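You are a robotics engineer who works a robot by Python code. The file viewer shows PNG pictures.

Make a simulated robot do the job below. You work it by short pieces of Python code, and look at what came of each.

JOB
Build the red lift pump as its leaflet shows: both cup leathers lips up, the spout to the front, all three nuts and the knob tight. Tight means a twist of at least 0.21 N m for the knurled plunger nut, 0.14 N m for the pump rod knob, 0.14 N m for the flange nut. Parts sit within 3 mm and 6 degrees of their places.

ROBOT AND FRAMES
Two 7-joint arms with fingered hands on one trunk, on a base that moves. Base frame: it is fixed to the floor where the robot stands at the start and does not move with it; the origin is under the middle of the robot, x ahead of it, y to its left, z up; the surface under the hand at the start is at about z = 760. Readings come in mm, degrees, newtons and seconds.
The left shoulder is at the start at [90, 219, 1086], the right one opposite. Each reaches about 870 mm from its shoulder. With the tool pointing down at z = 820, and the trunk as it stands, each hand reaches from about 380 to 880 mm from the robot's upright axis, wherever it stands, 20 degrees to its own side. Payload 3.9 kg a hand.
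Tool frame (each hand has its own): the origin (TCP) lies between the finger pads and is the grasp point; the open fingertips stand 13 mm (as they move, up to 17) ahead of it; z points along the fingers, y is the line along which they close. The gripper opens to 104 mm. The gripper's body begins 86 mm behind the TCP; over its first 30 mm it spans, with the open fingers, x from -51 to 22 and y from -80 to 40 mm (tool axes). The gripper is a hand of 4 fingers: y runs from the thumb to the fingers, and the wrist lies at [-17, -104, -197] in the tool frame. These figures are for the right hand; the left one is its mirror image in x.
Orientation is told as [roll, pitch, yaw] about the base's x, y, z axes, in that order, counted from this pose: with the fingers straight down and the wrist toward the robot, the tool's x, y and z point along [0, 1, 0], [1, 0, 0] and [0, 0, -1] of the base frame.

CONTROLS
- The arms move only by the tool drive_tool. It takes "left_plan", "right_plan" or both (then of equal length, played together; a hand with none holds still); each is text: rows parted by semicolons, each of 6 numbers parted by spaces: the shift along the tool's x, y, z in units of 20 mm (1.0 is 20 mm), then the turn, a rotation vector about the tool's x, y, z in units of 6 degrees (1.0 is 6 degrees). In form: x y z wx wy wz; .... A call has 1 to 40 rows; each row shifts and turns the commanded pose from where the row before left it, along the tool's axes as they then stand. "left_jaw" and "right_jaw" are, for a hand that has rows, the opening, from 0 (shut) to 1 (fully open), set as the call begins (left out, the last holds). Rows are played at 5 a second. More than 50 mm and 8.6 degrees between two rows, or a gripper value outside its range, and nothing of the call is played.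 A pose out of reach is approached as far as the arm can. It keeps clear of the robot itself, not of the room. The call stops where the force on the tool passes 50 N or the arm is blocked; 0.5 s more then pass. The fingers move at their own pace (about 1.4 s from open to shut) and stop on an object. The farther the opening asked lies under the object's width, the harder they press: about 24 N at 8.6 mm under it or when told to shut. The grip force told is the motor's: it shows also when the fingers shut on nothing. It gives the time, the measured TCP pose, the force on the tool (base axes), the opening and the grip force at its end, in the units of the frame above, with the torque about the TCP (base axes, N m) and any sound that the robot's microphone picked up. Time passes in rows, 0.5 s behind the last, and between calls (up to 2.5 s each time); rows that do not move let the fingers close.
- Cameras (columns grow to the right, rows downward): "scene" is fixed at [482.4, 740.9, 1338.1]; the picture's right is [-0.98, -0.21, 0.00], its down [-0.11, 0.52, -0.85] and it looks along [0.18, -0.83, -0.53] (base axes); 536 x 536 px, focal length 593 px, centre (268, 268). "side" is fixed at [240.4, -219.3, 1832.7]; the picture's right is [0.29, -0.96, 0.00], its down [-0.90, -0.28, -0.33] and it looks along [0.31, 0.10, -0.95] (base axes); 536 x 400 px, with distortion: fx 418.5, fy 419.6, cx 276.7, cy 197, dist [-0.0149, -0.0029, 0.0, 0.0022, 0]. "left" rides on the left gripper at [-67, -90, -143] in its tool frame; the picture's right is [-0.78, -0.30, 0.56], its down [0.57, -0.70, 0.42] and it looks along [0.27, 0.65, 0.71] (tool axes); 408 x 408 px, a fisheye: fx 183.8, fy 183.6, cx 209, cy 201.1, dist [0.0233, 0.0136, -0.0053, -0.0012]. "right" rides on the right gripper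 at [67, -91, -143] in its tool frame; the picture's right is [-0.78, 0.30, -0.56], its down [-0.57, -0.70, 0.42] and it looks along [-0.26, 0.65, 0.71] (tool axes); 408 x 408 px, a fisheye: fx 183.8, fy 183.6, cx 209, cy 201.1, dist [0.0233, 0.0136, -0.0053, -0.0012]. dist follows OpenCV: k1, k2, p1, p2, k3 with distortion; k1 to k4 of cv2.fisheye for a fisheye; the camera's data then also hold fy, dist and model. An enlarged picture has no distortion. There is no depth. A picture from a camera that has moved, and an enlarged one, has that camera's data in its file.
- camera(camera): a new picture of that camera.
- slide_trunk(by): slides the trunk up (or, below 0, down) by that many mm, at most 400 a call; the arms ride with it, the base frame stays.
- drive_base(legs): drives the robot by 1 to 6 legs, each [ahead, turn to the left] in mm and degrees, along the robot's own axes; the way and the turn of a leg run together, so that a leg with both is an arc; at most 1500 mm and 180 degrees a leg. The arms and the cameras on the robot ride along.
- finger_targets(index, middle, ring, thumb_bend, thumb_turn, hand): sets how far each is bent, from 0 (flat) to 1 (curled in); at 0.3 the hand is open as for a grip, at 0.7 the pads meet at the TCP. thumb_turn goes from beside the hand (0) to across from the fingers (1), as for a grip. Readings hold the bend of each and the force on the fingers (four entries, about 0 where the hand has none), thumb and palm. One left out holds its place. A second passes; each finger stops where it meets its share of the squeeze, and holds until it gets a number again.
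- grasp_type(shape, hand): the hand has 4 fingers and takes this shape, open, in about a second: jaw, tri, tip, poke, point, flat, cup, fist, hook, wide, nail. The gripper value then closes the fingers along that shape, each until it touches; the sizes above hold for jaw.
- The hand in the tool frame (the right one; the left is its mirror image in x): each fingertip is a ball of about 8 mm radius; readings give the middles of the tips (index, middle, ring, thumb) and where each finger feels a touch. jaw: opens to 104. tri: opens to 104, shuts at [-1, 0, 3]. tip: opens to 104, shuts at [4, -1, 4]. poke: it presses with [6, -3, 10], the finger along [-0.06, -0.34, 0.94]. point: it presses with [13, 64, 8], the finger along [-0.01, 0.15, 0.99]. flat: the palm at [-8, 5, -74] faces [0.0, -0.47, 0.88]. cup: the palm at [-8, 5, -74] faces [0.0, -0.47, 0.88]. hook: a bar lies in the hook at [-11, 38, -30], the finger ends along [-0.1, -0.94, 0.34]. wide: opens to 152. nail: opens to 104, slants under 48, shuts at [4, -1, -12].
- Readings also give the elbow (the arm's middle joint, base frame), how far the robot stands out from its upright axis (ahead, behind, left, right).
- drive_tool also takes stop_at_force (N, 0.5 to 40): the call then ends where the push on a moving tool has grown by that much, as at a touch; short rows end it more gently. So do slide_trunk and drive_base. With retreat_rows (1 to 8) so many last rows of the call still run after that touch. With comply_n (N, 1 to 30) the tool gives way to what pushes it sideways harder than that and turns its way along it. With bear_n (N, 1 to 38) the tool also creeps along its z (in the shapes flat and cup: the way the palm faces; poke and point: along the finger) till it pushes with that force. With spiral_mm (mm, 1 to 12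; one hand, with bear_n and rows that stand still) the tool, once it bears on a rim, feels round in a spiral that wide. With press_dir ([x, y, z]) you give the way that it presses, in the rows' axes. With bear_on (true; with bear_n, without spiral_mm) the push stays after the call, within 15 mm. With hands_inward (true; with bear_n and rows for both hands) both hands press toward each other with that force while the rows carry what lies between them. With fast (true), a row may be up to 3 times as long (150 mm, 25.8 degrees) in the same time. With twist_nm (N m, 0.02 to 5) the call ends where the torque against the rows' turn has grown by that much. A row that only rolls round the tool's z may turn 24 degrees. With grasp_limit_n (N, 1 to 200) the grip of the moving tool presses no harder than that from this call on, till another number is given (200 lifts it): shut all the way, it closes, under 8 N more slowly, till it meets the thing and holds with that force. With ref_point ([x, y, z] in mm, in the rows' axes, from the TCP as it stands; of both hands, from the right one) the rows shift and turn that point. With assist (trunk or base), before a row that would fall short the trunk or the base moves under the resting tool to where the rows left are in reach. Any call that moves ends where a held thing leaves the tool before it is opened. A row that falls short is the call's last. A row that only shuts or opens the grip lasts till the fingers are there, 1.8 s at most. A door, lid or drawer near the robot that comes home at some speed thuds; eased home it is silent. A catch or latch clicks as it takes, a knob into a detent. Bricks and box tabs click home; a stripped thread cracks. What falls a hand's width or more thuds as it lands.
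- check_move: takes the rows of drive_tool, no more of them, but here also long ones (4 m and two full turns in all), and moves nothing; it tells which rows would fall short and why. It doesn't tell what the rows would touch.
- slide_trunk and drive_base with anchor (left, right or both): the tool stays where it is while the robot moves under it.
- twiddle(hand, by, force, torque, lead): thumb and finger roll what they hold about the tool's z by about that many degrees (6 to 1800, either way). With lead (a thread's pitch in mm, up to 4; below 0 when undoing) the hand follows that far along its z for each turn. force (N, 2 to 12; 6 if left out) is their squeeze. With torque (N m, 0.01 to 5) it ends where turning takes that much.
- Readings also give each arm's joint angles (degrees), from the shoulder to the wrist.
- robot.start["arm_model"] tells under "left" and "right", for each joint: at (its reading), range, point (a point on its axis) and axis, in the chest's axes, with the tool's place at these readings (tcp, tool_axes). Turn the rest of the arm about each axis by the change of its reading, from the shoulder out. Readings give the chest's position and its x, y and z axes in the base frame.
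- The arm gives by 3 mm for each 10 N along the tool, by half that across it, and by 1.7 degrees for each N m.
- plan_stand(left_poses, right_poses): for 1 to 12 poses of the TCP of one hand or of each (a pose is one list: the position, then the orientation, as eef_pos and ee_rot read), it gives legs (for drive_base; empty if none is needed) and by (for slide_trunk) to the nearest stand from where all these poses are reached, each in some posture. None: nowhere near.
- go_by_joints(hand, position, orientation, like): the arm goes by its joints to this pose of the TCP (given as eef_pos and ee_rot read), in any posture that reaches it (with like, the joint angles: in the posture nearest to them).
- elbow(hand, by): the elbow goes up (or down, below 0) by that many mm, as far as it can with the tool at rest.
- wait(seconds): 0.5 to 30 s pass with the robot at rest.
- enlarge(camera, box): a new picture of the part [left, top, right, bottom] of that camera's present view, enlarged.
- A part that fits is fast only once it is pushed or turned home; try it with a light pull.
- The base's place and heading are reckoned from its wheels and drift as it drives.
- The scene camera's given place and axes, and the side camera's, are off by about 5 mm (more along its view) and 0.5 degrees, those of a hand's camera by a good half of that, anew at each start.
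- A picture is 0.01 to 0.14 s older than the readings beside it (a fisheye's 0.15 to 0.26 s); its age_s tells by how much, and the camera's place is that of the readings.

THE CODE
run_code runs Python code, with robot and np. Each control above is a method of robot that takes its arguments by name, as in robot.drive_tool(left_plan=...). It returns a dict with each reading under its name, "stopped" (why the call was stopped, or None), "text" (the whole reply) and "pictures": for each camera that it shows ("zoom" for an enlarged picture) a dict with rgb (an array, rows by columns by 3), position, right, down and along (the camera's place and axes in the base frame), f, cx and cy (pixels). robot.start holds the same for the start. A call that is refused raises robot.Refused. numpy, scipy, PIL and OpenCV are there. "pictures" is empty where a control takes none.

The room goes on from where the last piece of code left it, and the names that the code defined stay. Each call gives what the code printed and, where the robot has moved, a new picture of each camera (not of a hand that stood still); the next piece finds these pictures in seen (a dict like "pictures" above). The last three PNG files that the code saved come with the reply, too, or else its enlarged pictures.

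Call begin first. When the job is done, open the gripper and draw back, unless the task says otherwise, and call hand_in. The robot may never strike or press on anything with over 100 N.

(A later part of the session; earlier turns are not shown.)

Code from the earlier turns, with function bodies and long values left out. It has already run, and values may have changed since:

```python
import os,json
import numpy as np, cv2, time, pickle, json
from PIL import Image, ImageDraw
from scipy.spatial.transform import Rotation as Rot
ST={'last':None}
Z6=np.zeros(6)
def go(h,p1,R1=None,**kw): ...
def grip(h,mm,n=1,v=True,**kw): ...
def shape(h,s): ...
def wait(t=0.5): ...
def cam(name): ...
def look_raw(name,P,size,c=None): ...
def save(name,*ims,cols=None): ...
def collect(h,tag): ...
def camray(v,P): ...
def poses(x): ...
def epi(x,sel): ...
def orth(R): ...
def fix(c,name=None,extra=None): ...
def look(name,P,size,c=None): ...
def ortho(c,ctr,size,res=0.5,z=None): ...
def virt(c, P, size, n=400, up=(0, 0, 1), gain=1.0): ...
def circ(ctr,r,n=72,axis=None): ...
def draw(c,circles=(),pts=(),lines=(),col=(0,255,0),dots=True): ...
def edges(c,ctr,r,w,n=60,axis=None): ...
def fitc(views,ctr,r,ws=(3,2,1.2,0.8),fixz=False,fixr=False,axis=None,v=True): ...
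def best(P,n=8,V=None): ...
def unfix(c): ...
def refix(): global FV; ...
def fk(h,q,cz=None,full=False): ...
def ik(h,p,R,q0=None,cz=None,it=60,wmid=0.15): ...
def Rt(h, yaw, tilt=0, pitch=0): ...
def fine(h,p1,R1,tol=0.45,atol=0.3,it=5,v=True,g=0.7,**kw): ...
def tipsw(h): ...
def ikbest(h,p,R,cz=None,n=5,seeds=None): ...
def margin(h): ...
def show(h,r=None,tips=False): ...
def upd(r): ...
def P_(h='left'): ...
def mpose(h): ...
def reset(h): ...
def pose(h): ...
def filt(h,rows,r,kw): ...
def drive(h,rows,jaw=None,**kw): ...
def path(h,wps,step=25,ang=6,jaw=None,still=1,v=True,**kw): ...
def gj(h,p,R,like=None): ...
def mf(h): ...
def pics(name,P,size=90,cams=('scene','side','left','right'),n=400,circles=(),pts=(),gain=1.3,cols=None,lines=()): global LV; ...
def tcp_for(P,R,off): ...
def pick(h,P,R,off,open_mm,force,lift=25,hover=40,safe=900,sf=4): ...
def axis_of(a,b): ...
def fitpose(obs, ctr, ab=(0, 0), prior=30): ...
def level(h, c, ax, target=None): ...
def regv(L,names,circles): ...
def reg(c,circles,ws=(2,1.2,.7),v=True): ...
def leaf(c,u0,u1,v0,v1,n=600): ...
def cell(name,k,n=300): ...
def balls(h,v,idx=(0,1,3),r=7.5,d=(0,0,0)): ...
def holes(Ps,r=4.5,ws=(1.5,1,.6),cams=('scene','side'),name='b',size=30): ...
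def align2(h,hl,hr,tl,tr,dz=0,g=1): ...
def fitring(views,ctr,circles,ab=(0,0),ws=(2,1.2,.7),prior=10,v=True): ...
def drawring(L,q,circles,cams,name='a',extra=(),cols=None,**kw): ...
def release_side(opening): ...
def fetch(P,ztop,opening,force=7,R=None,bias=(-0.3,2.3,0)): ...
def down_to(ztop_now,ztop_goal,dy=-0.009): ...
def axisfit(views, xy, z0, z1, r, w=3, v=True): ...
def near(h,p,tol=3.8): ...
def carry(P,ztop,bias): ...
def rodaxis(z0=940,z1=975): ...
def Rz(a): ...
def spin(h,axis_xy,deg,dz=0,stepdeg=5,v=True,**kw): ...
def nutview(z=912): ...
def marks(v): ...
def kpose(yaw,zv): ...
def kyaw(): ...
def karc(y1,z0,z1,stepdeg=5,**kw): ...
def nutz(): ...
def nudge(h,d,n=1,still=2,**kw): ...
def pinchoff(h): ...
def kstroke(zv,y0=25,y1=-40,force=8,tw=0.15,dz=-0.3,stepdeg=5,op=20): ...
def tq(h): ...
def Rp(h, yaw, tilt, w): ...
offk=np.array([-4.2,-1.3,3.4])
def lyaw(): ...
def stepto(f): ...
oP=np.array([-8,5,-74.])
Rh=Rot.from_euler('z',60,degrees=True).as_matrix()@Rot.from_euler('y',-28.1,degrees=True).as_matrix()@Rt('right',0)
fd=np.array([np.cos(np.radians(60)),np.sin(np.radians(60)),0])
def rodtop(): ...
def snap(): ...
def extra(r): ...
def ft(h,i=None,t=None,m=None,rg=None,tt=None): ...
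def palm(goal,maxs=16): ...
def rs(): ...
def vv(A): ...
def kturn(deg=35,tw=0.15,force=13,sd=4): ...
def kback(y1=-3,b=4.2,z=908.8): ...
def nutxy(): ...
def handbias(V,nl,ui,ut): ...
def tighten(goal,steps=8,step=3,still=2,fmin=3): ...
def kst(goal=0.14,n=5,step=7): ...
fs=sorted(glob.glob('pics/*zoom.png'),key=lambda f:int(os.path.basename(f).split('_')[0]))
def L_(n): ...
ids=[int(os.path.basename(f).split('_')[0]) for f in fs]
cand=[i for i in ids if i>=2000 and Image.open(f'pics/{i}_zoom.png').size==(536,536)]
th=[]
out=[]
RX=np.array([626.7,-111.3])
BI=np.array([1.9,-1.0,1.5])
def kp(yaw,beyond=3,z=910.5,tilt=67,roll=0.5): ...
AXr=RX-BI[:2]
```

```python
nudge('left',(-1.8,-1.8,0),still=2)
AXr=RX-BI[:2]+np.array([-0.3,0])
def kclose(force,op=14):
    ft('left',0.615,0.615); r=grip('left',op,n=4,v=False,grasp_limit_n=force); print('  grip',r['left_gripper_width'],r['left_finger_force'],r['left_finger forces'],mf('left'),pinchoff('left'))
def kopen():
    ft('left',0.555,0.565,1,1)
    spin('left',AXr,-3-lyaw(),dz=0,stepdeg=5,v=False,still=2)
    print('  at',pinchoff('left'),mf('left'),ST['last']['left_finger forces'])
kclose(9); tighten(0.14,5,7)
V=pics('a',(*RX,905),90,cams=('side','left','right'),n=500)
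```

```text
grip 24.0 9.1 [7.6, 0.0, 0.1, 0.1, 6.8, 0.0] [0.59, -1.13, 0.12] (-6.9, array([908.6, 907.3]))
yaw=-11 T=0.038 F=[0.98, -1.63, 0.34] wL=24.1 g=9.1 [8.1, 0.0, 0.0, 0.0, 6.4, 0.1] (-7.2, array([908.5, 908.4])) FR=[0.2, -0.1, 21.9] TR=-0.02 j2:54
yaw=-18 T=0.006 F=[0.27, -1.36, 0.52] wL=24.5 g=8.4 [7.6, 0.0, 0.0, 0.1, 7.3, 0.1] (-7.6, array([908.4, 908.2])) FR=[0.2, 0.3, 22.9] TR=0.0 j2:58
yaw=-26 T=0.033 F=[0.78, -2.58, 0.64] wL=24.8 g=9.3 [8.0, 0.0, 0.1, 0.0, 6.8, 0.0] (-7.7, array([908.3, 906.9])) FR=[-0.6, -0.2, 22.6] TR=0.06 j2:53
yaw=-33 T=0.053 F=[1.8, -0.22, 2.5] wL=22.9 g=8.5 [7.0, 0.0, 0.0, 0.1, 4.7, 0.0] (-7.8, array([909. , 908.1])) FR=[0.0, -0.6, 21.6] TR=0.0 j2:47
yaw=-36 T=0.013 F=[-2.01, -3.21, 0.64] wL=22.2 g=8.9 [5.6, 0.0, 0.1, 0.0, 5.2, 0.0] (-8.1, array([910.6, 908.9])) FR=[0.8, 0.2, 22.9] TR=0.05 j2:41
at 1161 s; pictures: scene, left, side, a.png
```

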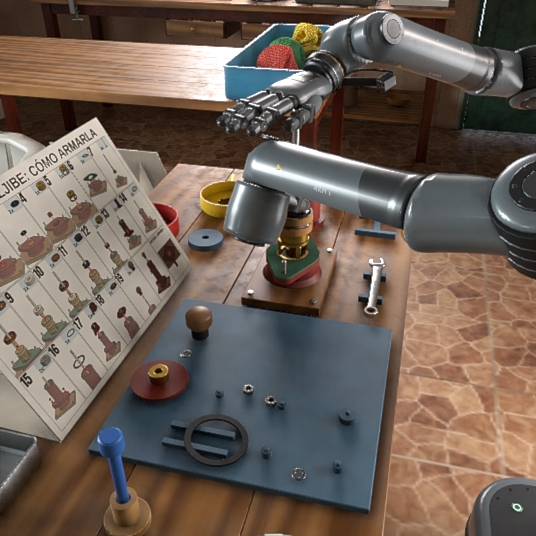

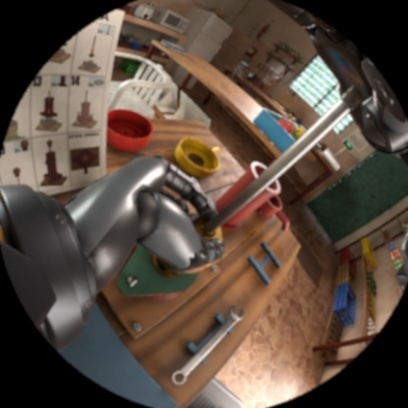

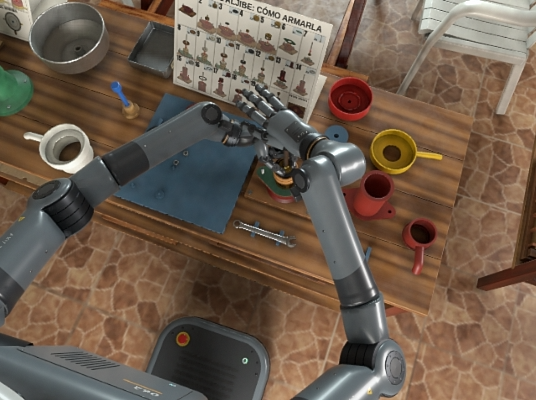

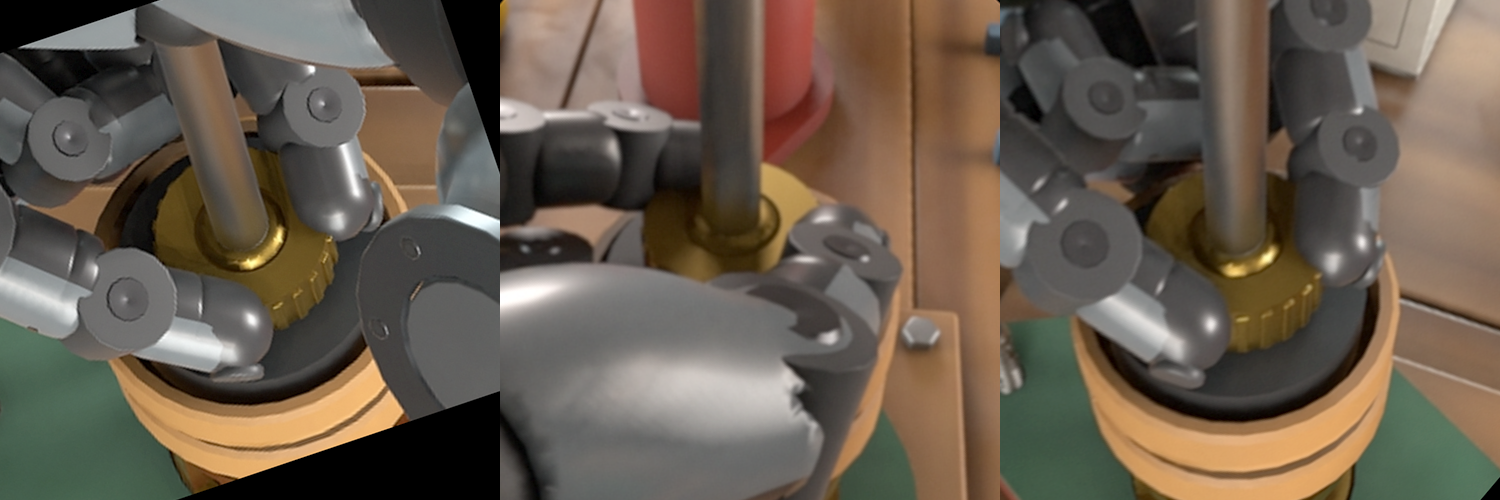

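```python
r=wait(0.5); show('left',tips=True); print(r.get('left_touch'))
def touches(h='left',bi=None):
    p,R=mpose(h); t=ST['last'].get(h+'_touch') or []
    for k,x in enumerate(t):
        if x is None: continue
        P=p+R@np.array(x)+(BI if bi is None else bi); C=p+R@np.array(ST['last'][h+'_fingertips'][k])+(BI if bi is None else bi)
        print('  finger',k,'touch r',round(float(np.linalg.norm(P[:2]-RX)),1),'z',round(P[2],1),'| tip r',round(float(np.linalg.norm(C[:2]-RX)),1),'z',round(C[2],1))
touches()
V=pics('a',(*RX,905),90,cams=('side','left','right'),n=500)
```

```text
l t=1161.5 p=[620.6, -114.1, 906.7] rpy=[-65.9, 10.6, -31.4] F=[-0.3, -3.4, -0.7] T=[-0.01, -0.01, 0.04] w=22.0 g=8.7 ff=[6.3, 0.0, 0.0, 0.0, 4.8, 0.1] j2:41
   tips=[[-8.1, 14.8, 2.0], [10.9, -2.3, -56.8], [29.5, -4.2, -63.8], [0.4, -14.2, 1.6]] bend=[0.65, 1.0, 1.0, 0.63, 1.0]
[[-6.9, 13.5, 1.9], None, None, [-0.3, -11.9, -1.2]]
  finger 0 touch r 16.1 z 911.1 | tip r 17.7 z 911.9
  finger 3 touch r 13.9 z 911.1 | tip r 17.1 z 909.8
at 1162 s; pictures: scene, side, a.png
```

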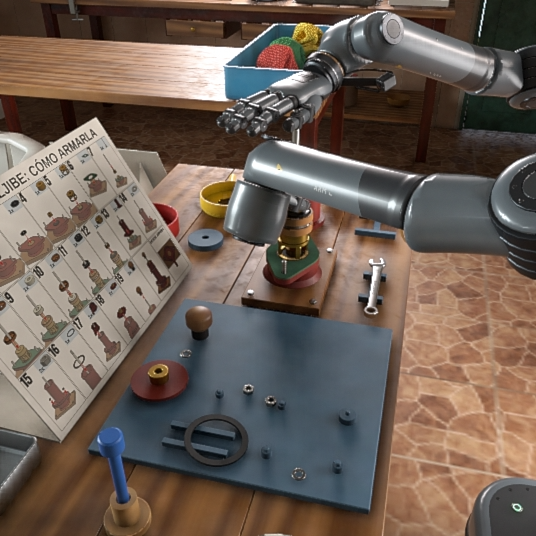

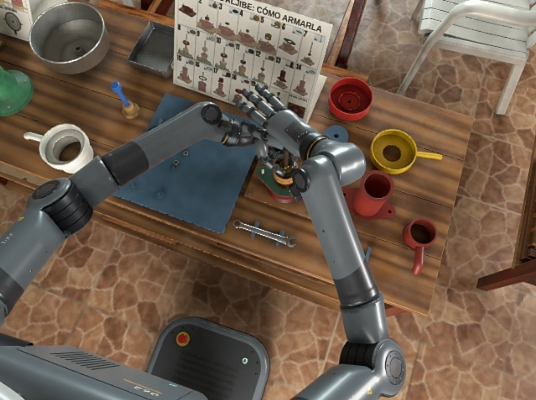

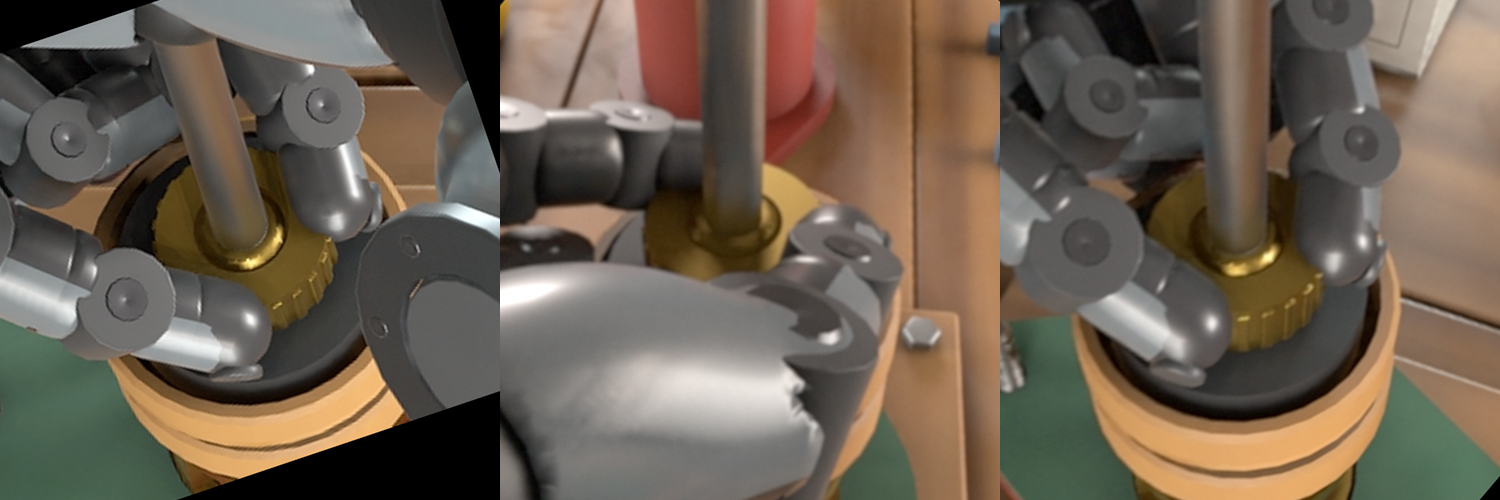

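```python
def tighten(goal,steps=8,step=3,still=2,fmin=2.5):
    for i in range(steps):
        r=spin('left',AXr,-step,dz=-0.012,v=False,still=still)
        t=tq('left'); T=np.array(r['left_fingertips']); print(f"yaw={hyaw():.0f} T={t} F={mf('left')} d={np.linalg.norm(T[0]-T[3]):.1f} g={r['left_finger_force']} {r['left_finger forces']} {pinchoff('left')} FR={r['right_contact_force']} TR={r['right_torque'][2]} {margin('left')}")
        if r['stopped'] or t>=goal or np.linalg.norm(mf('left'))>7.5 or r['left_finger forces'][0]<fmin: return True
    return False
def hyaw():
    M=pose('left')[1]@kp(0)[1].T; return np.degrees(np.arctan2(M[1,0],M[0,0]))
def kopen():
    ft('left',0.6,0.6,1,1); ft('left',0.555,0.565,1,1)
    spin('left',AXr,-3-hyaw(),dz=0,stepdeg=5,v=False,still=2)
    print('  at',pinchoff('left'),mf('left'),ST['last']['left_finger forces'])
kopen(); nudge('left',(0.4,1.0,0),still=1)
kclose(9); st=tighten(0.14,5,7)
if not st:
    kopen(); kclose(9); st=tighten(0.14,5,7)
V=pics('a',(*RX,905),90,cams=('side','left','right'),n=500)
```

```text
at (-6.8, array([908.1, 908.5])) [0.28, 0.28, 0.44] [0.0, 0.1, 0.0, 0.0, 0.1, 0.0]
  grip 23.9 9.0 [8.5, 0.0, 0.0, 0.1, 7.9, 0.1] [0.43, -0.95, 0.26] (-5.9, array([909.7, 908.5]))
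yaw=-10 T=0.059 F=[-0.1, -3.29, 0.5] d=40.3 g=9.1 [7.7, 0.1, 0.0, 0.0, 8.1, 0.1] (-5.5, array([908.7, 908.8])) FR=[-0.4, 0.3, 21.3] TR=0.01 j2:54
yaw=-17 T=0.022 F=[-2.55, -6.51, 0.31] d=36.1 g=9.1 [7.4, 0.0, 0.0, 0.0, 8.4, 0.1] (-7.3, array([909.3, 909.3])) FR=[0.9, 2.0, 23.1] TR=-0.04 j3:44
yaw=-24 T=0.091 F=[-2.93, -7.27, 0.41] d=36.4 g=9.1 [7.6, 0.1, 0.1, 0.0, 8.2, 0.1] (-8.2, array([909.6, 908.2])) FR=[0.9, 2.3, 22.6] TR=0.02 j3:25
at 1173 s; pictures: scene, left, side, a.png
```

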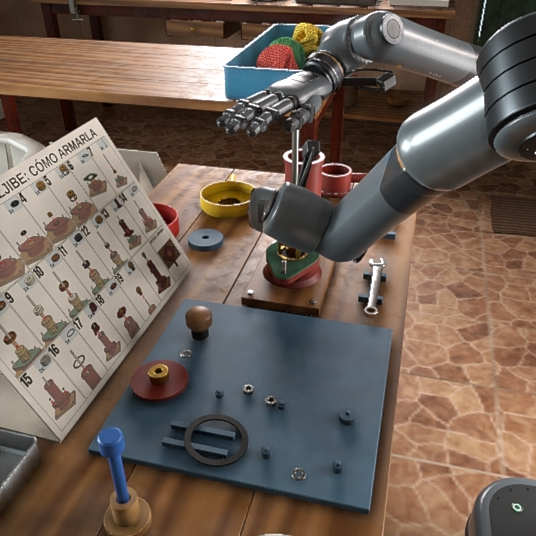

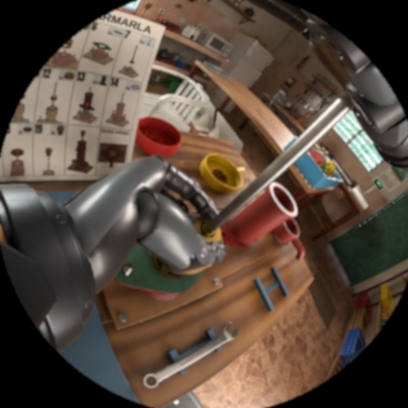

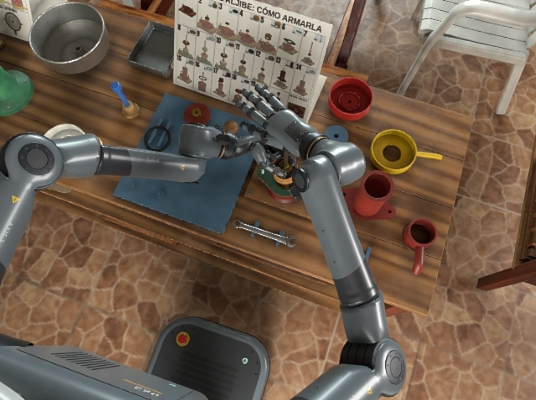

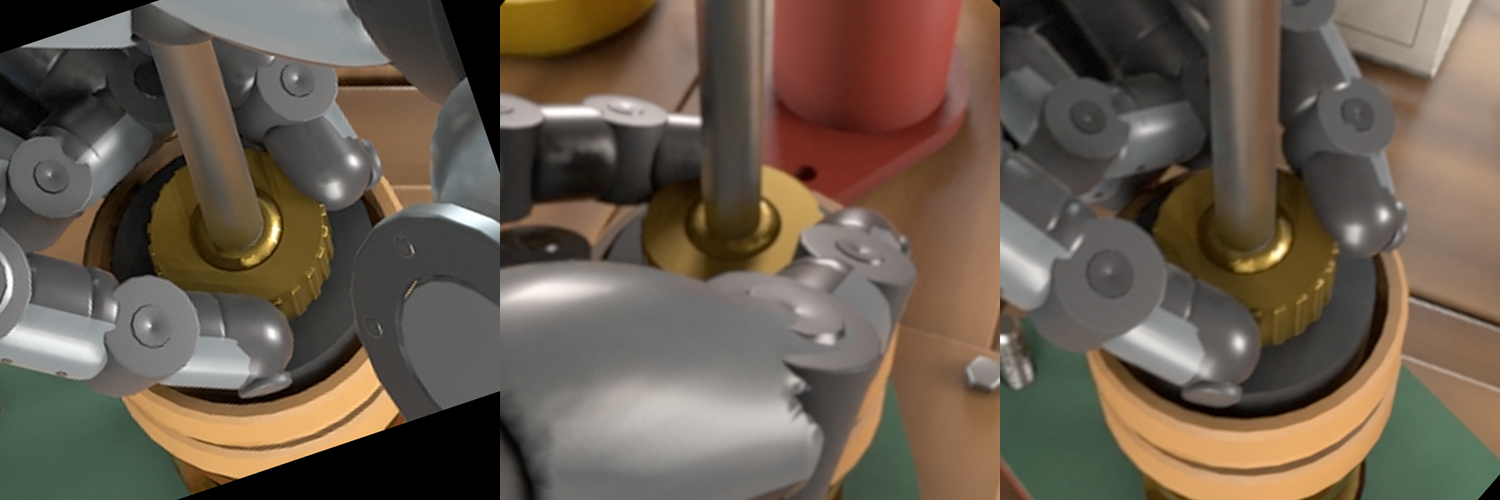

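```python
ft('left',0.6,0.6,1,1); ft('left',0.54,0.55,1,1)
p,R=pose('left'); zl=R[:,2].copy(); zl[2]=0; zl/=np.linalg.norm(zl)
go('left',p-zl*35+[0,0,8],R,step=10,v=False)
print(ST['last']['left_joint angles'],ST['last']['left_elbow'])
r=upd(robot.elbow(hand='left',by=1030-ST['last']['left_elbow'][2])); reset('left'); print(ST['last']['left_joint angles'],ST['last']['left_elbow']); show('right')
P,d=nutxy(); print(P); RX=P; AXr=RX-BI[:2]+np.array([-0.3,0])
path('left',[kp(-3,-25,916),(kp(-3,6.3,910.3)[0]+[-1.2,0,0],kp(-3)[1])],step=6,ang=4,still=2)
print(pinchoff('left'),np.linalg.norm(tipsw('left')[[0,3],:2]-AXr,axis=1),ST['last']['left_joint angles'],ST['last']['left_elbow'])
V=pics('a',(*RX,905),90,cams=('side','left','right'),n=500,circles=[((*RX,914),8.4),((*RX,914),16)])
```

```text
[85.7, 30.8, -125.4, 71.3, 64.5, 30.4, 116.8] [373.8, 269.3, 1216.1]
  >> left hand out of reach, approached as far as the arm can: row 1
[51.9, 28.1, -65.9, 52.3, -38.5, 35.2, 172.6] [324.3, 299.3, 1076.3]
r t=1178.3 p=[643.3, -68.0, 1002.2] rpy=[-1.0, -27.0, 60.5] F=[0.3, -0.2, 22.3] T=[-1.05, 0.34, -0.01] w=95.9 g=0.1 ff=[0.0, 0.1, 0.0, 0.0, 0.1, 22.0] j4:44
[ 627.34 -109.78]
l t=1181.2 p=[625.2, -108.4, 906.7] rpy=[-66.0, 10.7, 3.4] F=[0.5, -0.1, -0.4] T=[-0.01, -0.02, 0.01] w=42.9 g=0.1 ff=[0.0, 0.0, 0.0, 0.0, 0.0, 0.0] j7:8
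(-3.4, array([907.7, 908.4])) [30.47 27.95] [52.1, 34.7, -79.9, 77.9, -12.5, -6.5, 164.2] [314.8, 326.6, 1086.3]
at 1181 s; pictures: scene, left, side, a.png
```

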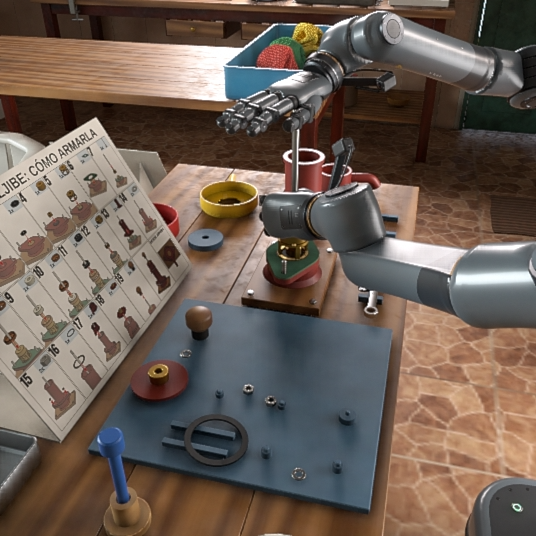

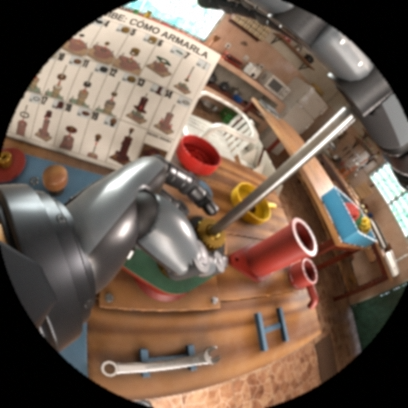

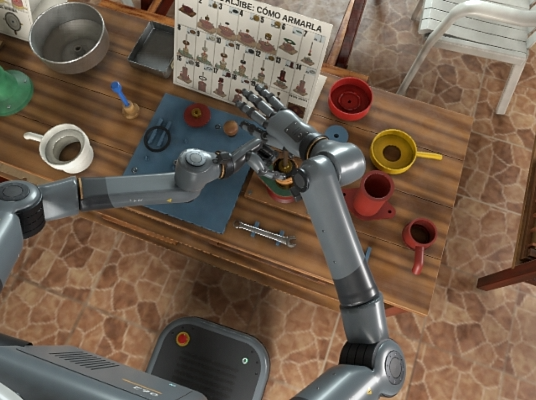

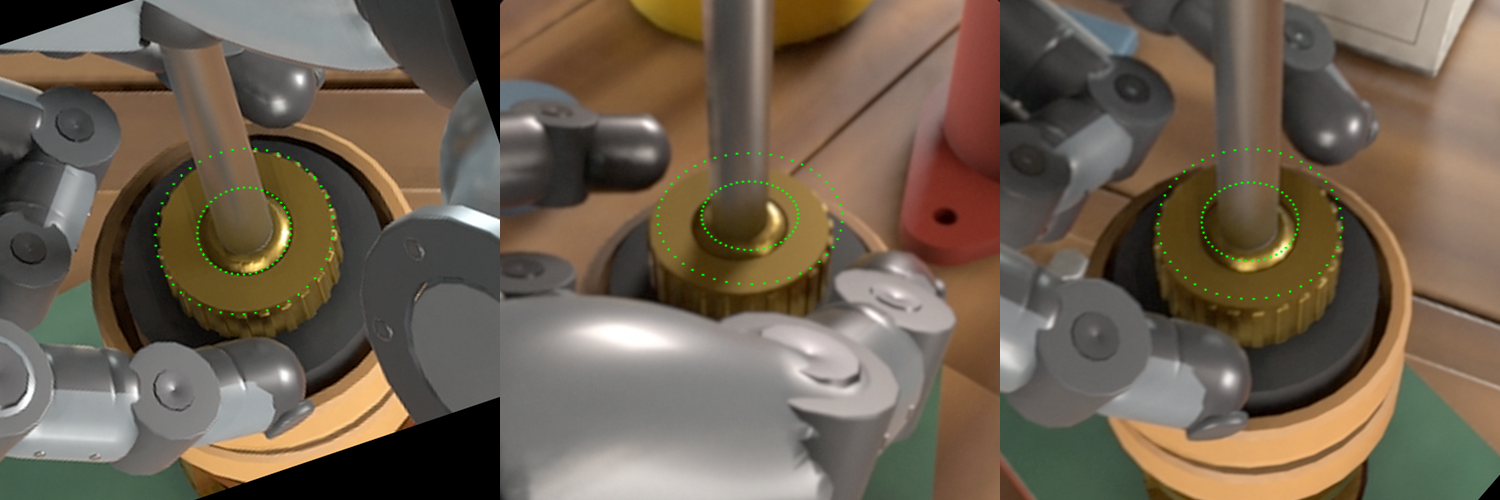

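```python
path('left',[kp(-3,-30,916),kp(-3,-130,950)],step=15)
p,R=kp(-3,-170,960); gj('left',p,R,like=[28,38,-38,100,60,-35,65]); reset('left'); print(ST['last']['left_joint angles'],ST['last']['left_elbow']); show('right')
RX=rodaxis(925,950); P,d=nutxy(); print(P); RX=P; AXr=RX-BI[:2]+np.array([-0.3,0])
path('left',[kp(-3,-55,920),kp(-3,-25,916),(kp(-3,6.3,910.3)[0]+[-1.2,0,0],kp(-3)[1])],step=12,ang=4,still=2)
print(pinchoff('left'),np.linalg.norm(tipsw('left')[[0,3],:2]-AXr,axis=1),ST['last']['left_joint angles'],ST['last']['left_elbow'])
V=pics('a',(*RX,905),90,cams=('side','left','right'),n=500,circles=[((*RX,914),8.4),((*RX,914),16)])
```

```text
l t=1184.4 p=[628.2, 26.3, 945.9] rpy=[-66.0, 10.7, 3.4] F=[0.4, 0.3, -0.2] T=[0.0, -0.01, -0.03] w=42.9 g=0.0 ff=[0.0, 0.0, 0.1, 0.0, 0.0, 0.0] j7:24
l t=1186.5 p=[628.8, 66.9, 956.5] rpy=[-65.9, 10.2, 3.6] F=[-0.2, -0.3, -1.0] T=[0.02, 0.01, -0.01] w=43.0 g=0.0 ff=[0.1, 0.1, 0.0, 0.1, 0.0, 0.1] j4:42
   q [24.3, 43.5, -32.7, 101.7, 68.4, -33.5, 63.4] elbow [209.9, 398.7, 1038.9]
[24.3, 43.5, -32.7, 101.7, 68.4, -33.5, 63.4] [209.9, 398.7, 1038.9]
r t=1186.5 p=[643.2, -67.9, 1002.1] rpy=[-1.0, -27.0, 60.5] F=[0.8, 0.5, 22.9] T=[-1.03, 0.37, 0.05] w=95.9 g=0.1 ff=[0.0, 0.1, 0.0, 0.0, 0.0, 22.3] j4:44
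axis [ 626.74 -110.42] [0.7  0.45]
[ 627.35 -109.84]
l t=1190.4 p=[625.1, -109.9, 906.2] rpy=[-65.6, 11.0, 3.5] F=[0.0, 0.5, -0.3] T=[0.0, -0.03, -0.03] w=43.0 g=0.1 ff=[0.0, 0.1, 0.1, 0.1, 0.1, 0.0] j2:38
(-4.2, array([907.3, 908.2])) [30.59 28.09] [28.2, 15.5, -41.4, 86.3, 36.5, -32.3, 77.3] [237.8, 266.3, 984.3]
at 1190 s; pictures: scene, side, a.png
```

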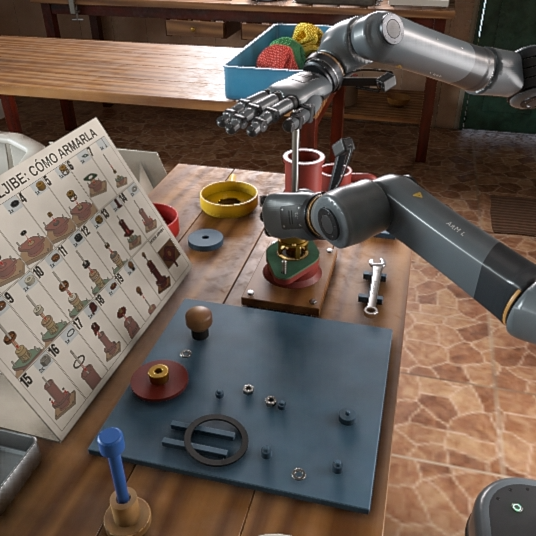

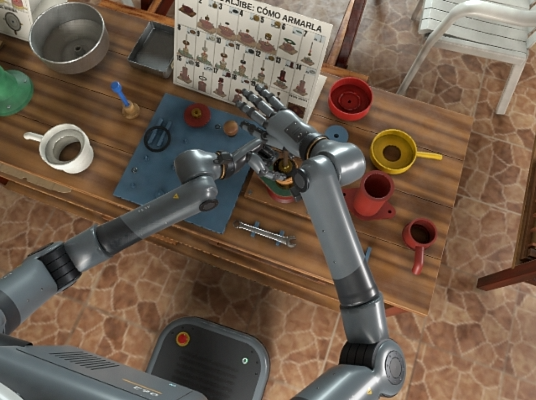

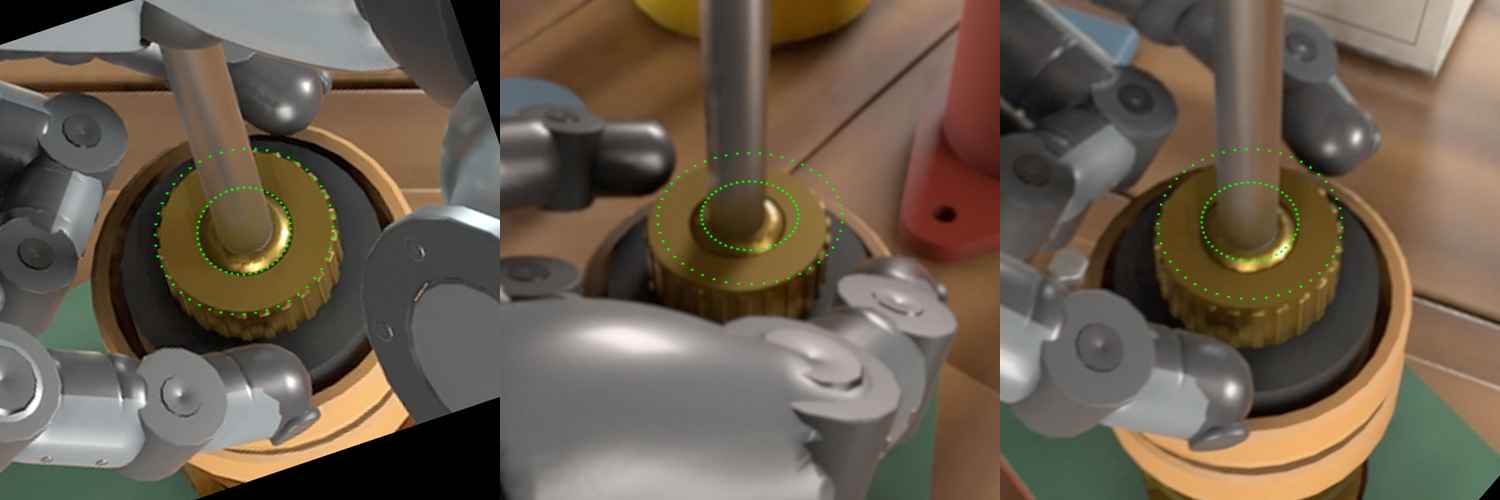

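```python
RX=np.array([626.75,-110.4]); AXr=RX-BI[:2]+np.array([-0.3,0])
nudge('left',(-0.2,-1.6,0.2),still=2)
kclose(12,10); st=tighten(0.30,7,5); print(ST['last']['left_elbow'])
V=pics('a',(*RX,905),90,cams=('side','left','right'),n=500)
```

```text
grip 18.0 12.3 [8.7, 0.0, 0.0, 0.0, 7.2, 0.0] [-0.13, -1.17, 1.41] (-10.5, array([909.4, 908. ]))
yaw=-8 T=-0.019 F=[0.42, -3.21, 0.82] d=34.0 g=6.6 [0.0, 0.0, 0.0, 0.1, 0.0, 0.1] (-12.7, array([908.7, 908.7])) FR=[0.1, 0.1, 3.5] TR=-0.03 j2:42
[254.9, 275.8, 1001.8]
at 1196 s; pictures: scene, left, side, a.png
```

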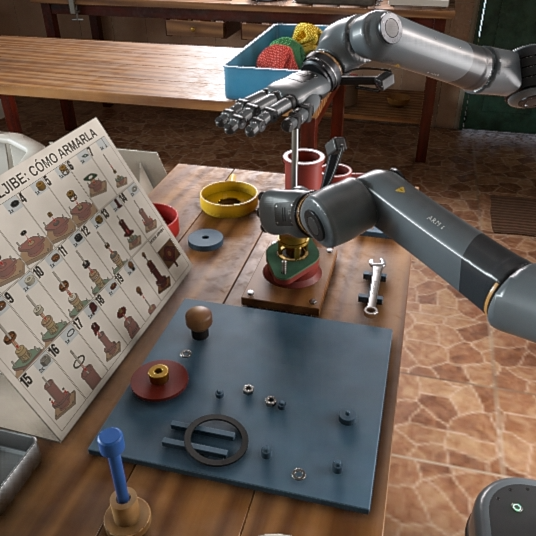

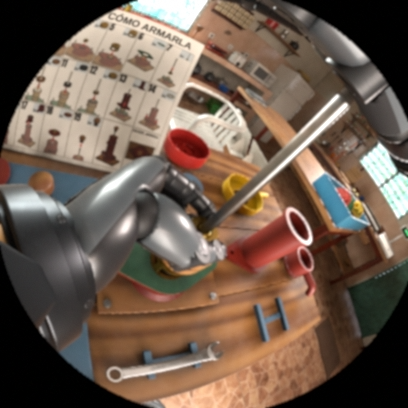

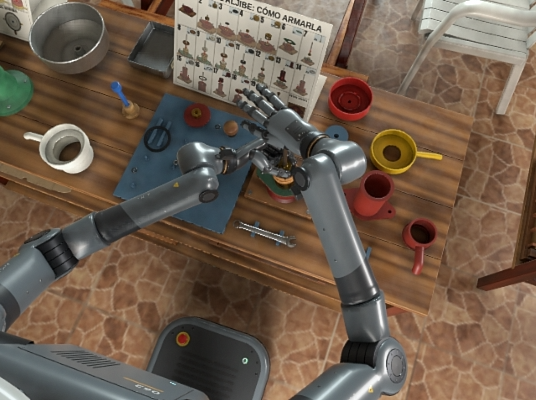

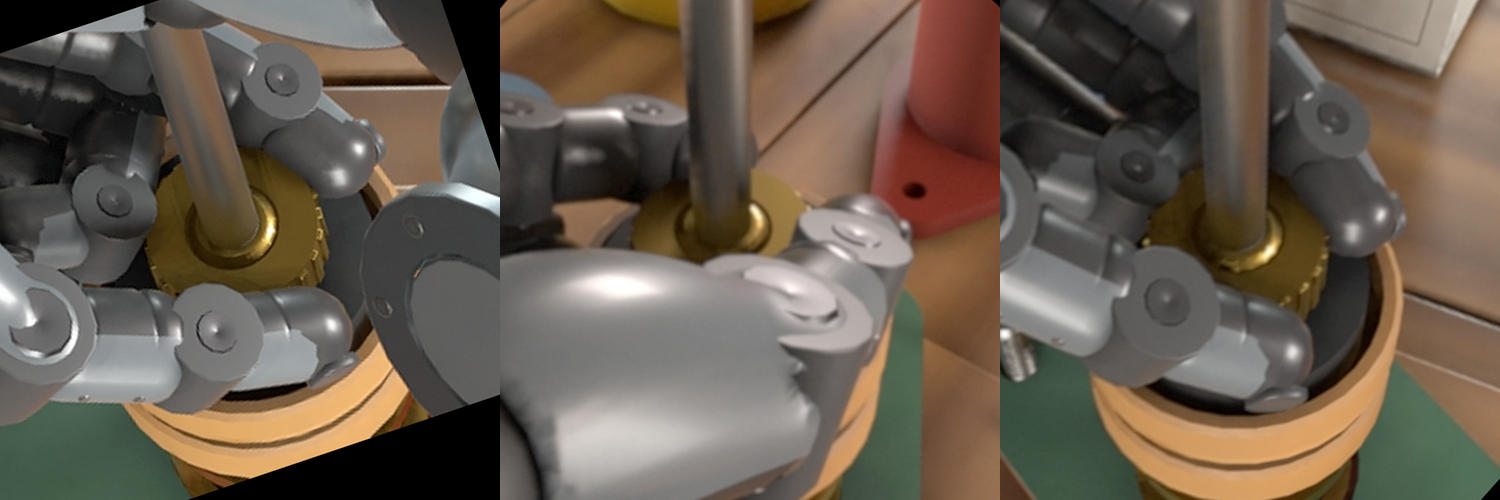

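```python
print(ST['last']['text'][-420:])
ft('left',0.63,0.62); show('left'); ft('left',0.59,0.59); show('left'); ft('left',0.54,0.55); show('left',tips=True); show('right')
reset('left'); reset('right')
p,R=pose('left'); zl=R[:,2].copy(); zl[2]=0; zl/=np.linalg.norm(zl)
go('left',p-zl*40+[0,0,8],R,step=10,v=False); ft('left',None,None,1,1)
path('left',[(p-zl*160+[0,0,20],R),((560,230,920),R)],step=25,v=False)
RX=rodaxis(925,950); print(nutz()[0],rodtop()); show('right')
s=look('scene',(*RX,937.5),70); 
def nutcrop(a):
    g=a.astype(float); row=g[250:300].mean(0); xs=np.where((row[:,0]-row[:,1])[200:400]<12)[0]+200; cx=(xs.min()+xs.max())/2
    return cv2.resize(cv2.getRectSubPix(a,(260,220),(cx,425)),None,fx=2.3,fy=2.3,interpolation=cv2.INTER_CUBIC)
save('a',nutcrop(L_(2381)),nutcrop(s['rgb']))
V=pics('b',(*RX,870),120,cams=('scene','side','right'),n=450)
```

```text
, -26.3, 100.5, 77.8, -50.0, -26.4]
right_elbow: [256.6, -381.6, 1058.5]
left joints allow a turn about the tool's z of: [10.0, -60.0]
trunk travel left (down, up): [-677.0, 263.0]
robot x, y, heading: [-0.8, -0.2, -0.2]
stands out: [727.0, 235.0, 355.0, 462.0]
chest position: [-0.7, -0.8, 1223.6]
chest axes: [[1.0, -0.0019, 0.0009], [0.0019, 1.0, 0.0003], [-0.0009, -0.0003, 1.0]]
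stops so far: 1, the hardest at 73 N
l t=1196.9 p=[625.5, -116.6, 905.9] rpy=[-65.8, 10.8, -1.8] F=[-1.8, -0.1, 0.3] T=[0.0, -0.05, -0.01] w=22.3 g=1.0 ff=[0.5, 0.0, 0.0, 0.0, 1.8, 0.0] j2:42
l t=1199.0 p=[623.5, -116.6, 907.8] rpy=[-66.0, 10.8, -1.7] F=[0.5, -0.7, 0.5] T=[-0.02, -0.01, 0.0] w=31.7 g=0.0 ff=[0.1, 0.0, 0.1, 0.0, 0.0, 0.0] j2:42
l t=1199.8 p=[622.6, -117.3, 907.3] rpy=[-65.8, 10.8, -1.7] F=[-0.6, 0.4, -0.3] T=[0.01, -0.02, -0.01] w=42.3 g=0.1 ff=[0.0, 0.1, 0.0, 0.0, 0.0, 0.1] j2:42
   tips=[[-9.0, 27.9, 3.9], [10.6, -2.3, -51.7], [30.2, -5.7, -59.6], [2.8, -28.5, 3.3]] bend=[0.54, 0.97, 0.99, 0.56, 1.0]
r t=1199.8 p=[643.8, -67.6, 1001.1] rpy=[-1.2, -26.5, 60.5] F=[-0.2, 0.4, 5.1] T=[-0.24, 0.12, -0.03] w=95.9 g=0.1 ff=[0.0, 0.0, 0.1, 0.1, 0.0, 5.0] j4:44
axis [ 627.25 -108.54] [-0.8  -1.65]
901.75 [ 627.04 -107.55]
r t=1205.3 p=[644.0, -67.3, 1001.1] rpy=[-1.0, -26.6, 60.4] F=[-0.3, -0.1, 5.3] T=[-0.19, 0.12, 0.03] w=95.9 g=0.1 ff=[0.0, 0.0, 0.0, 0.0, 0.0, 5.2] j4:44
at 1205 s; pictures: scene, left, side, a.png, b.png
```

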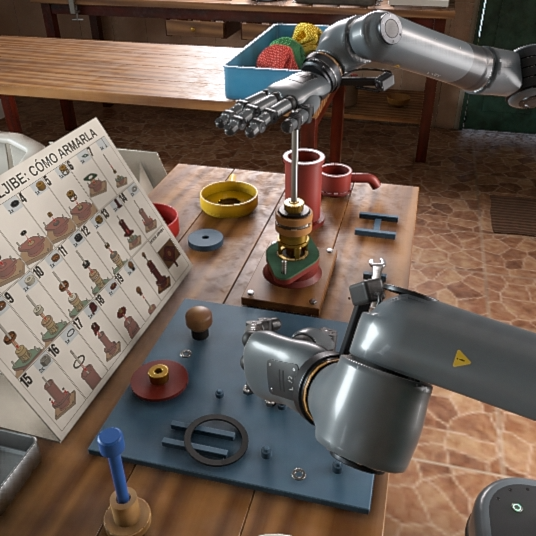

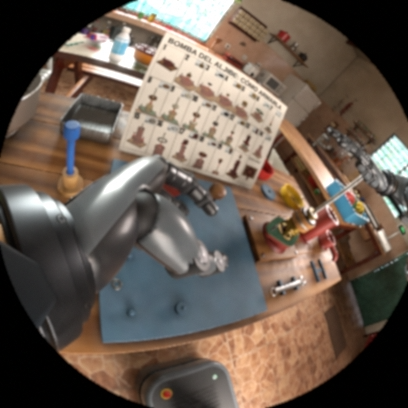

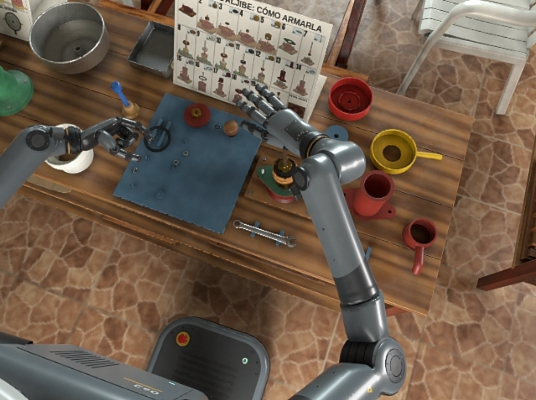

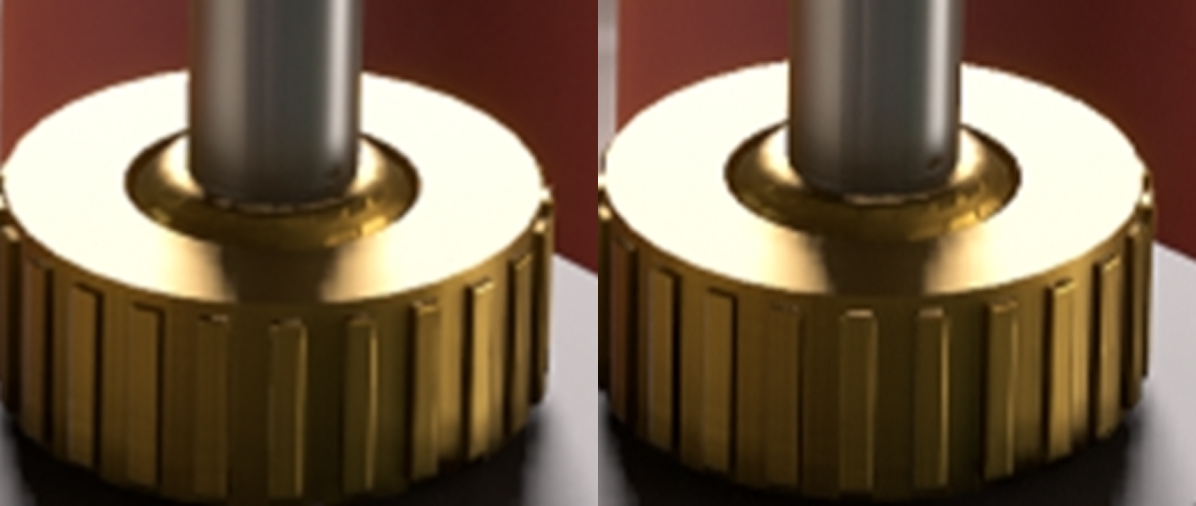

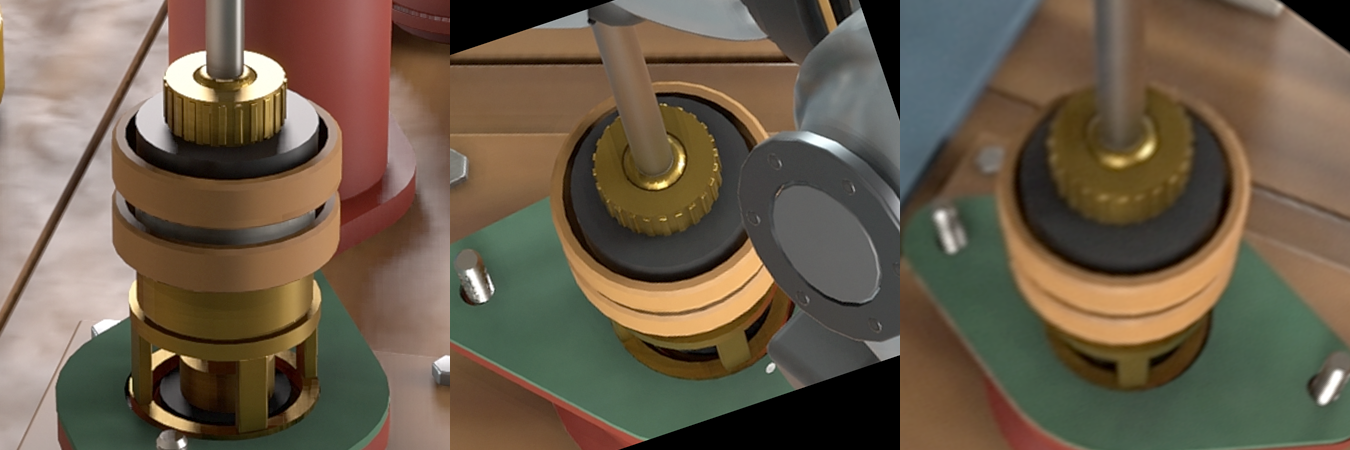

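```python
def press(goal=22):
    global RX
    nudge('right',(0,0,12),n=3,still=2); reset('right')
    RX=rodaxis(925,950)
    go('right',tcp_for(np.r_[RX,1082]+fd*16,Rh,oP),Rh,step=4,v=False)
    go('right',tcp_for(np.r_[RX,1072]+fd*16+[0.5,-0.5,0],Rh,oP),Rh,step=3,v=False)
    r=drive('right',[Z6]*10,bear_n=goal,bear_on=True); show('right'); RX=rodaxis(925,950)
press(22)
NC=[(15.6,0),(8.3,0.2),(24,-12.5),(29.6,-16.6)]
def nutrel(guess=None,name='a'):
    N=np.r_[RX,914.0]-BI if guess is None else guess
    c=look('left',N-[0,0,5],80)
    q=fitring([c],N,NC[:2],ws=(2,2),prior=0.3,v=False)
    q=fitring([c],q[:3],NC,ws=(2,1.2,.7),prior=0.3,v=False)
    mp,mR=mpose('left'); off=mR.T@(q[:3]-mp)
    R=pose('left')[1]; zl=R[:,2].copy(); zl[2]=0; u=R@np.array([-8.3,38.5,0.6]); u[2]=0; u/=np.linalg.norm(u); f=np.array([u[1],-u[0],0])
    d=R@(np.array([-4.0,-1.2,3.4])-off)
    print('nut in readings',q[:3].round(1),'| pinch: beyond',round(d@f,1),'lateral',round(d@u,1),'below top',round(-d[2],1))
    return off,d,f,u,draw(virt(c,q[:3]-[0,0,5],75,450,gain=1.4),[(q[:3]+[0,0,h],r_) for r_,h in NC])
path('left',[kp(-3,-130,950),kp(-3,-55,920)],step=20,v=False)
path('left',[kp(-3,-25,915),kp(-3,2,910.3)],step=8,still=2)
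off,d,f,u,im=nutrel(); print(ST['last']['left_joint angles'],ST['last']['left_elbow'])
V=pics('a',(*RX,905),90,cams=('side','right'),n=450); save('b',im)
```

```text
axis [ 627.33 -108.68] [-0.05  0.15]
r t=1210.7 p=[644.3, -64.3, 1001.5] rpy=[-1.1, -27.4, 60.4] F=[-0.1, -1.5, 20.3] T=[-0.82, 0.34, 0.03] w=95.9 g=0.1 ff=[0.0, 0.1, 0.0, 0.0, 0.0, 21.5] j4:44
axis [ 627.22 -108.34] [ 0.05 -0.35]
l t=1217.3 p=[624.7, -104.0, 906.0] rpy=[-65.8, 10.4, 3.7] F=[-0.2, -0.1, 0.0] T=[0.03, 0.0, -0.02] w=42.5 g=0.0 ff=[0.0, 0.0, 0.0, 0.1, 0.0, 0.0] j2:40
nut in readings [ 628.1 -106.   912. ] | pinch: beyond 2.9 lateral -3.8 below top 3.6
[28.2, 17.2, -42.3, 87.0, 36.4, -31.0, 78.6] [236.3, 275.5, 986.5]
at 1217 s; pictures: scene, left, side, a.png, b.png
```

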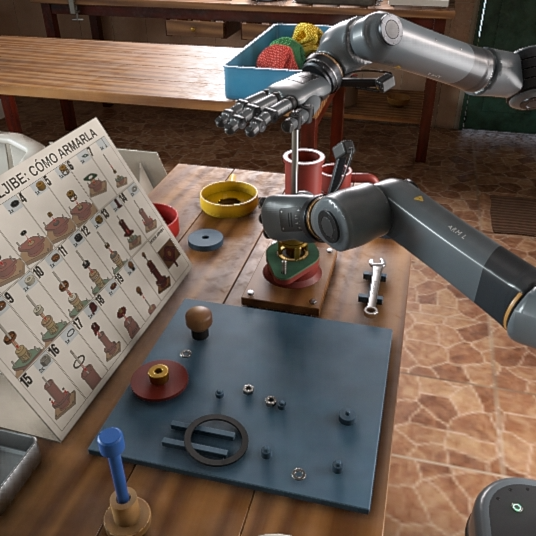

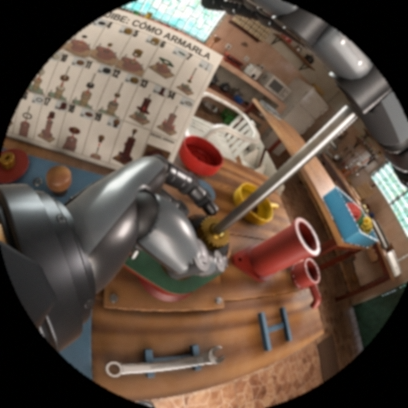

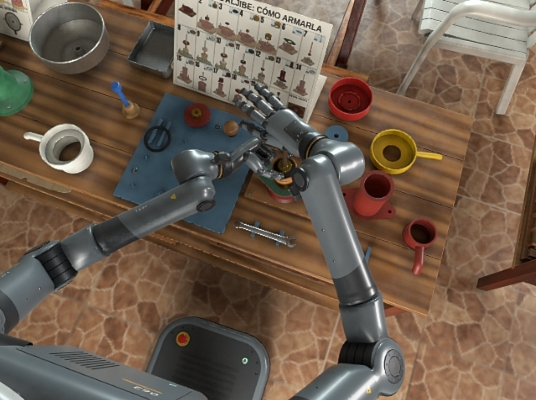

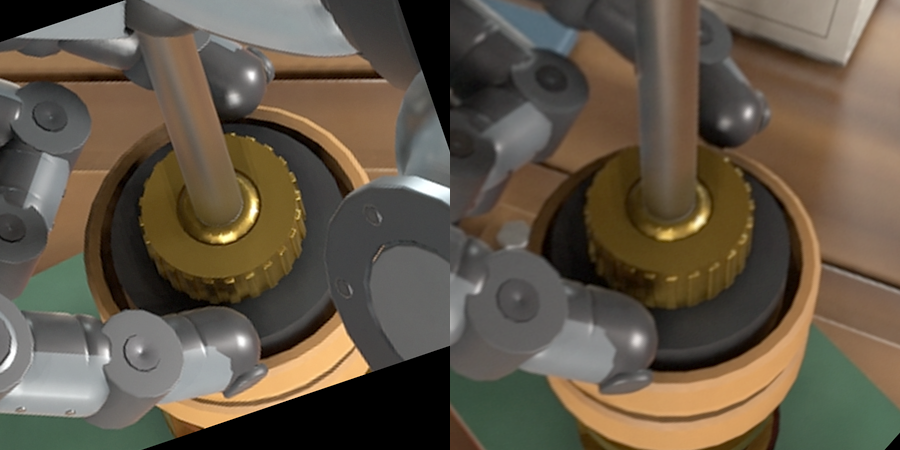

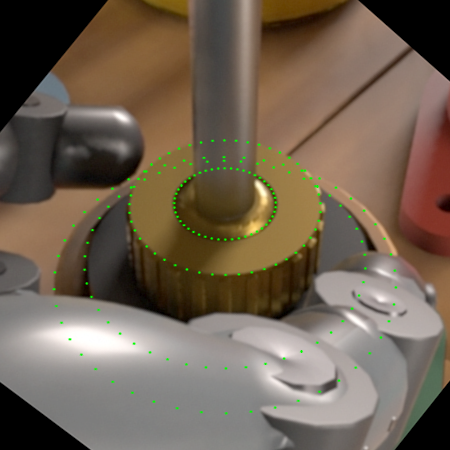

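```python
AXr=RX-BI[:2]+np.array([-0.3,0])
ft('left',0.565,0.57,1,1)
spin('left',AXr,-38-hyaw(),stepdeg=5,still=2)
T=tipsw('left'); off,d,f,u,im=nutrel()
V=pics('a',(*RX,908),80,cams=('scene','side','right'),n=560)
mp,mR=mpose('left'); Tm=mp+np.array(ST['last']['left_fingertips'])@mR.T; print(T[[0,3]],Tm[[0,3]])
save('a',*[balls('left',V['v'+c],idx=(0,3)) for c in ('scene','side','right')])
```

```text
l t=1220.7 p=[627.3, -104.6, 906.9] rpy=[-65.9, 10.5, -31.4] F=[-0.4, -0.3, 0.5] T=[-0.02, -0.02, 0.03] w=38.9 g=0.1 ff=[0.0, 0.0, 0.0, 0.1, 0.0, 0.1] j2:37
nut in readings [ 628.9 -108.3  912.8] | pinch: beyond 2.8 lateral -3.8 below top 3.5
[[ 645.96 -125.25  908.27]
 [ 602.71  -92.12  907.31]] [[ 646.12 -124.98  908.75]
 [ 602.85  -91.88  907.8 ]]
Traceback (most recent call last):
  File "code192", line 7, in <module>
    save('a',*[balls('left',V['v'+c],idx=(0,3)) for c in ('scene','side','right')])
    ~~~~^^^^^^^^^^^^^^^^^^^^^^^^^^^^^^^^^^^^^^^^^^^^^^^^^^^^^^^^^^^^^^^^^^^^^^^^^^^
ValueError: setting an array element with a sequence. The requested array has an inhomogeneous shape after 2 dimensions. The detected shape was (2, 3) + inhomogeneous part.
at 1221 s; pictures: scene, left, side, a.png
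```

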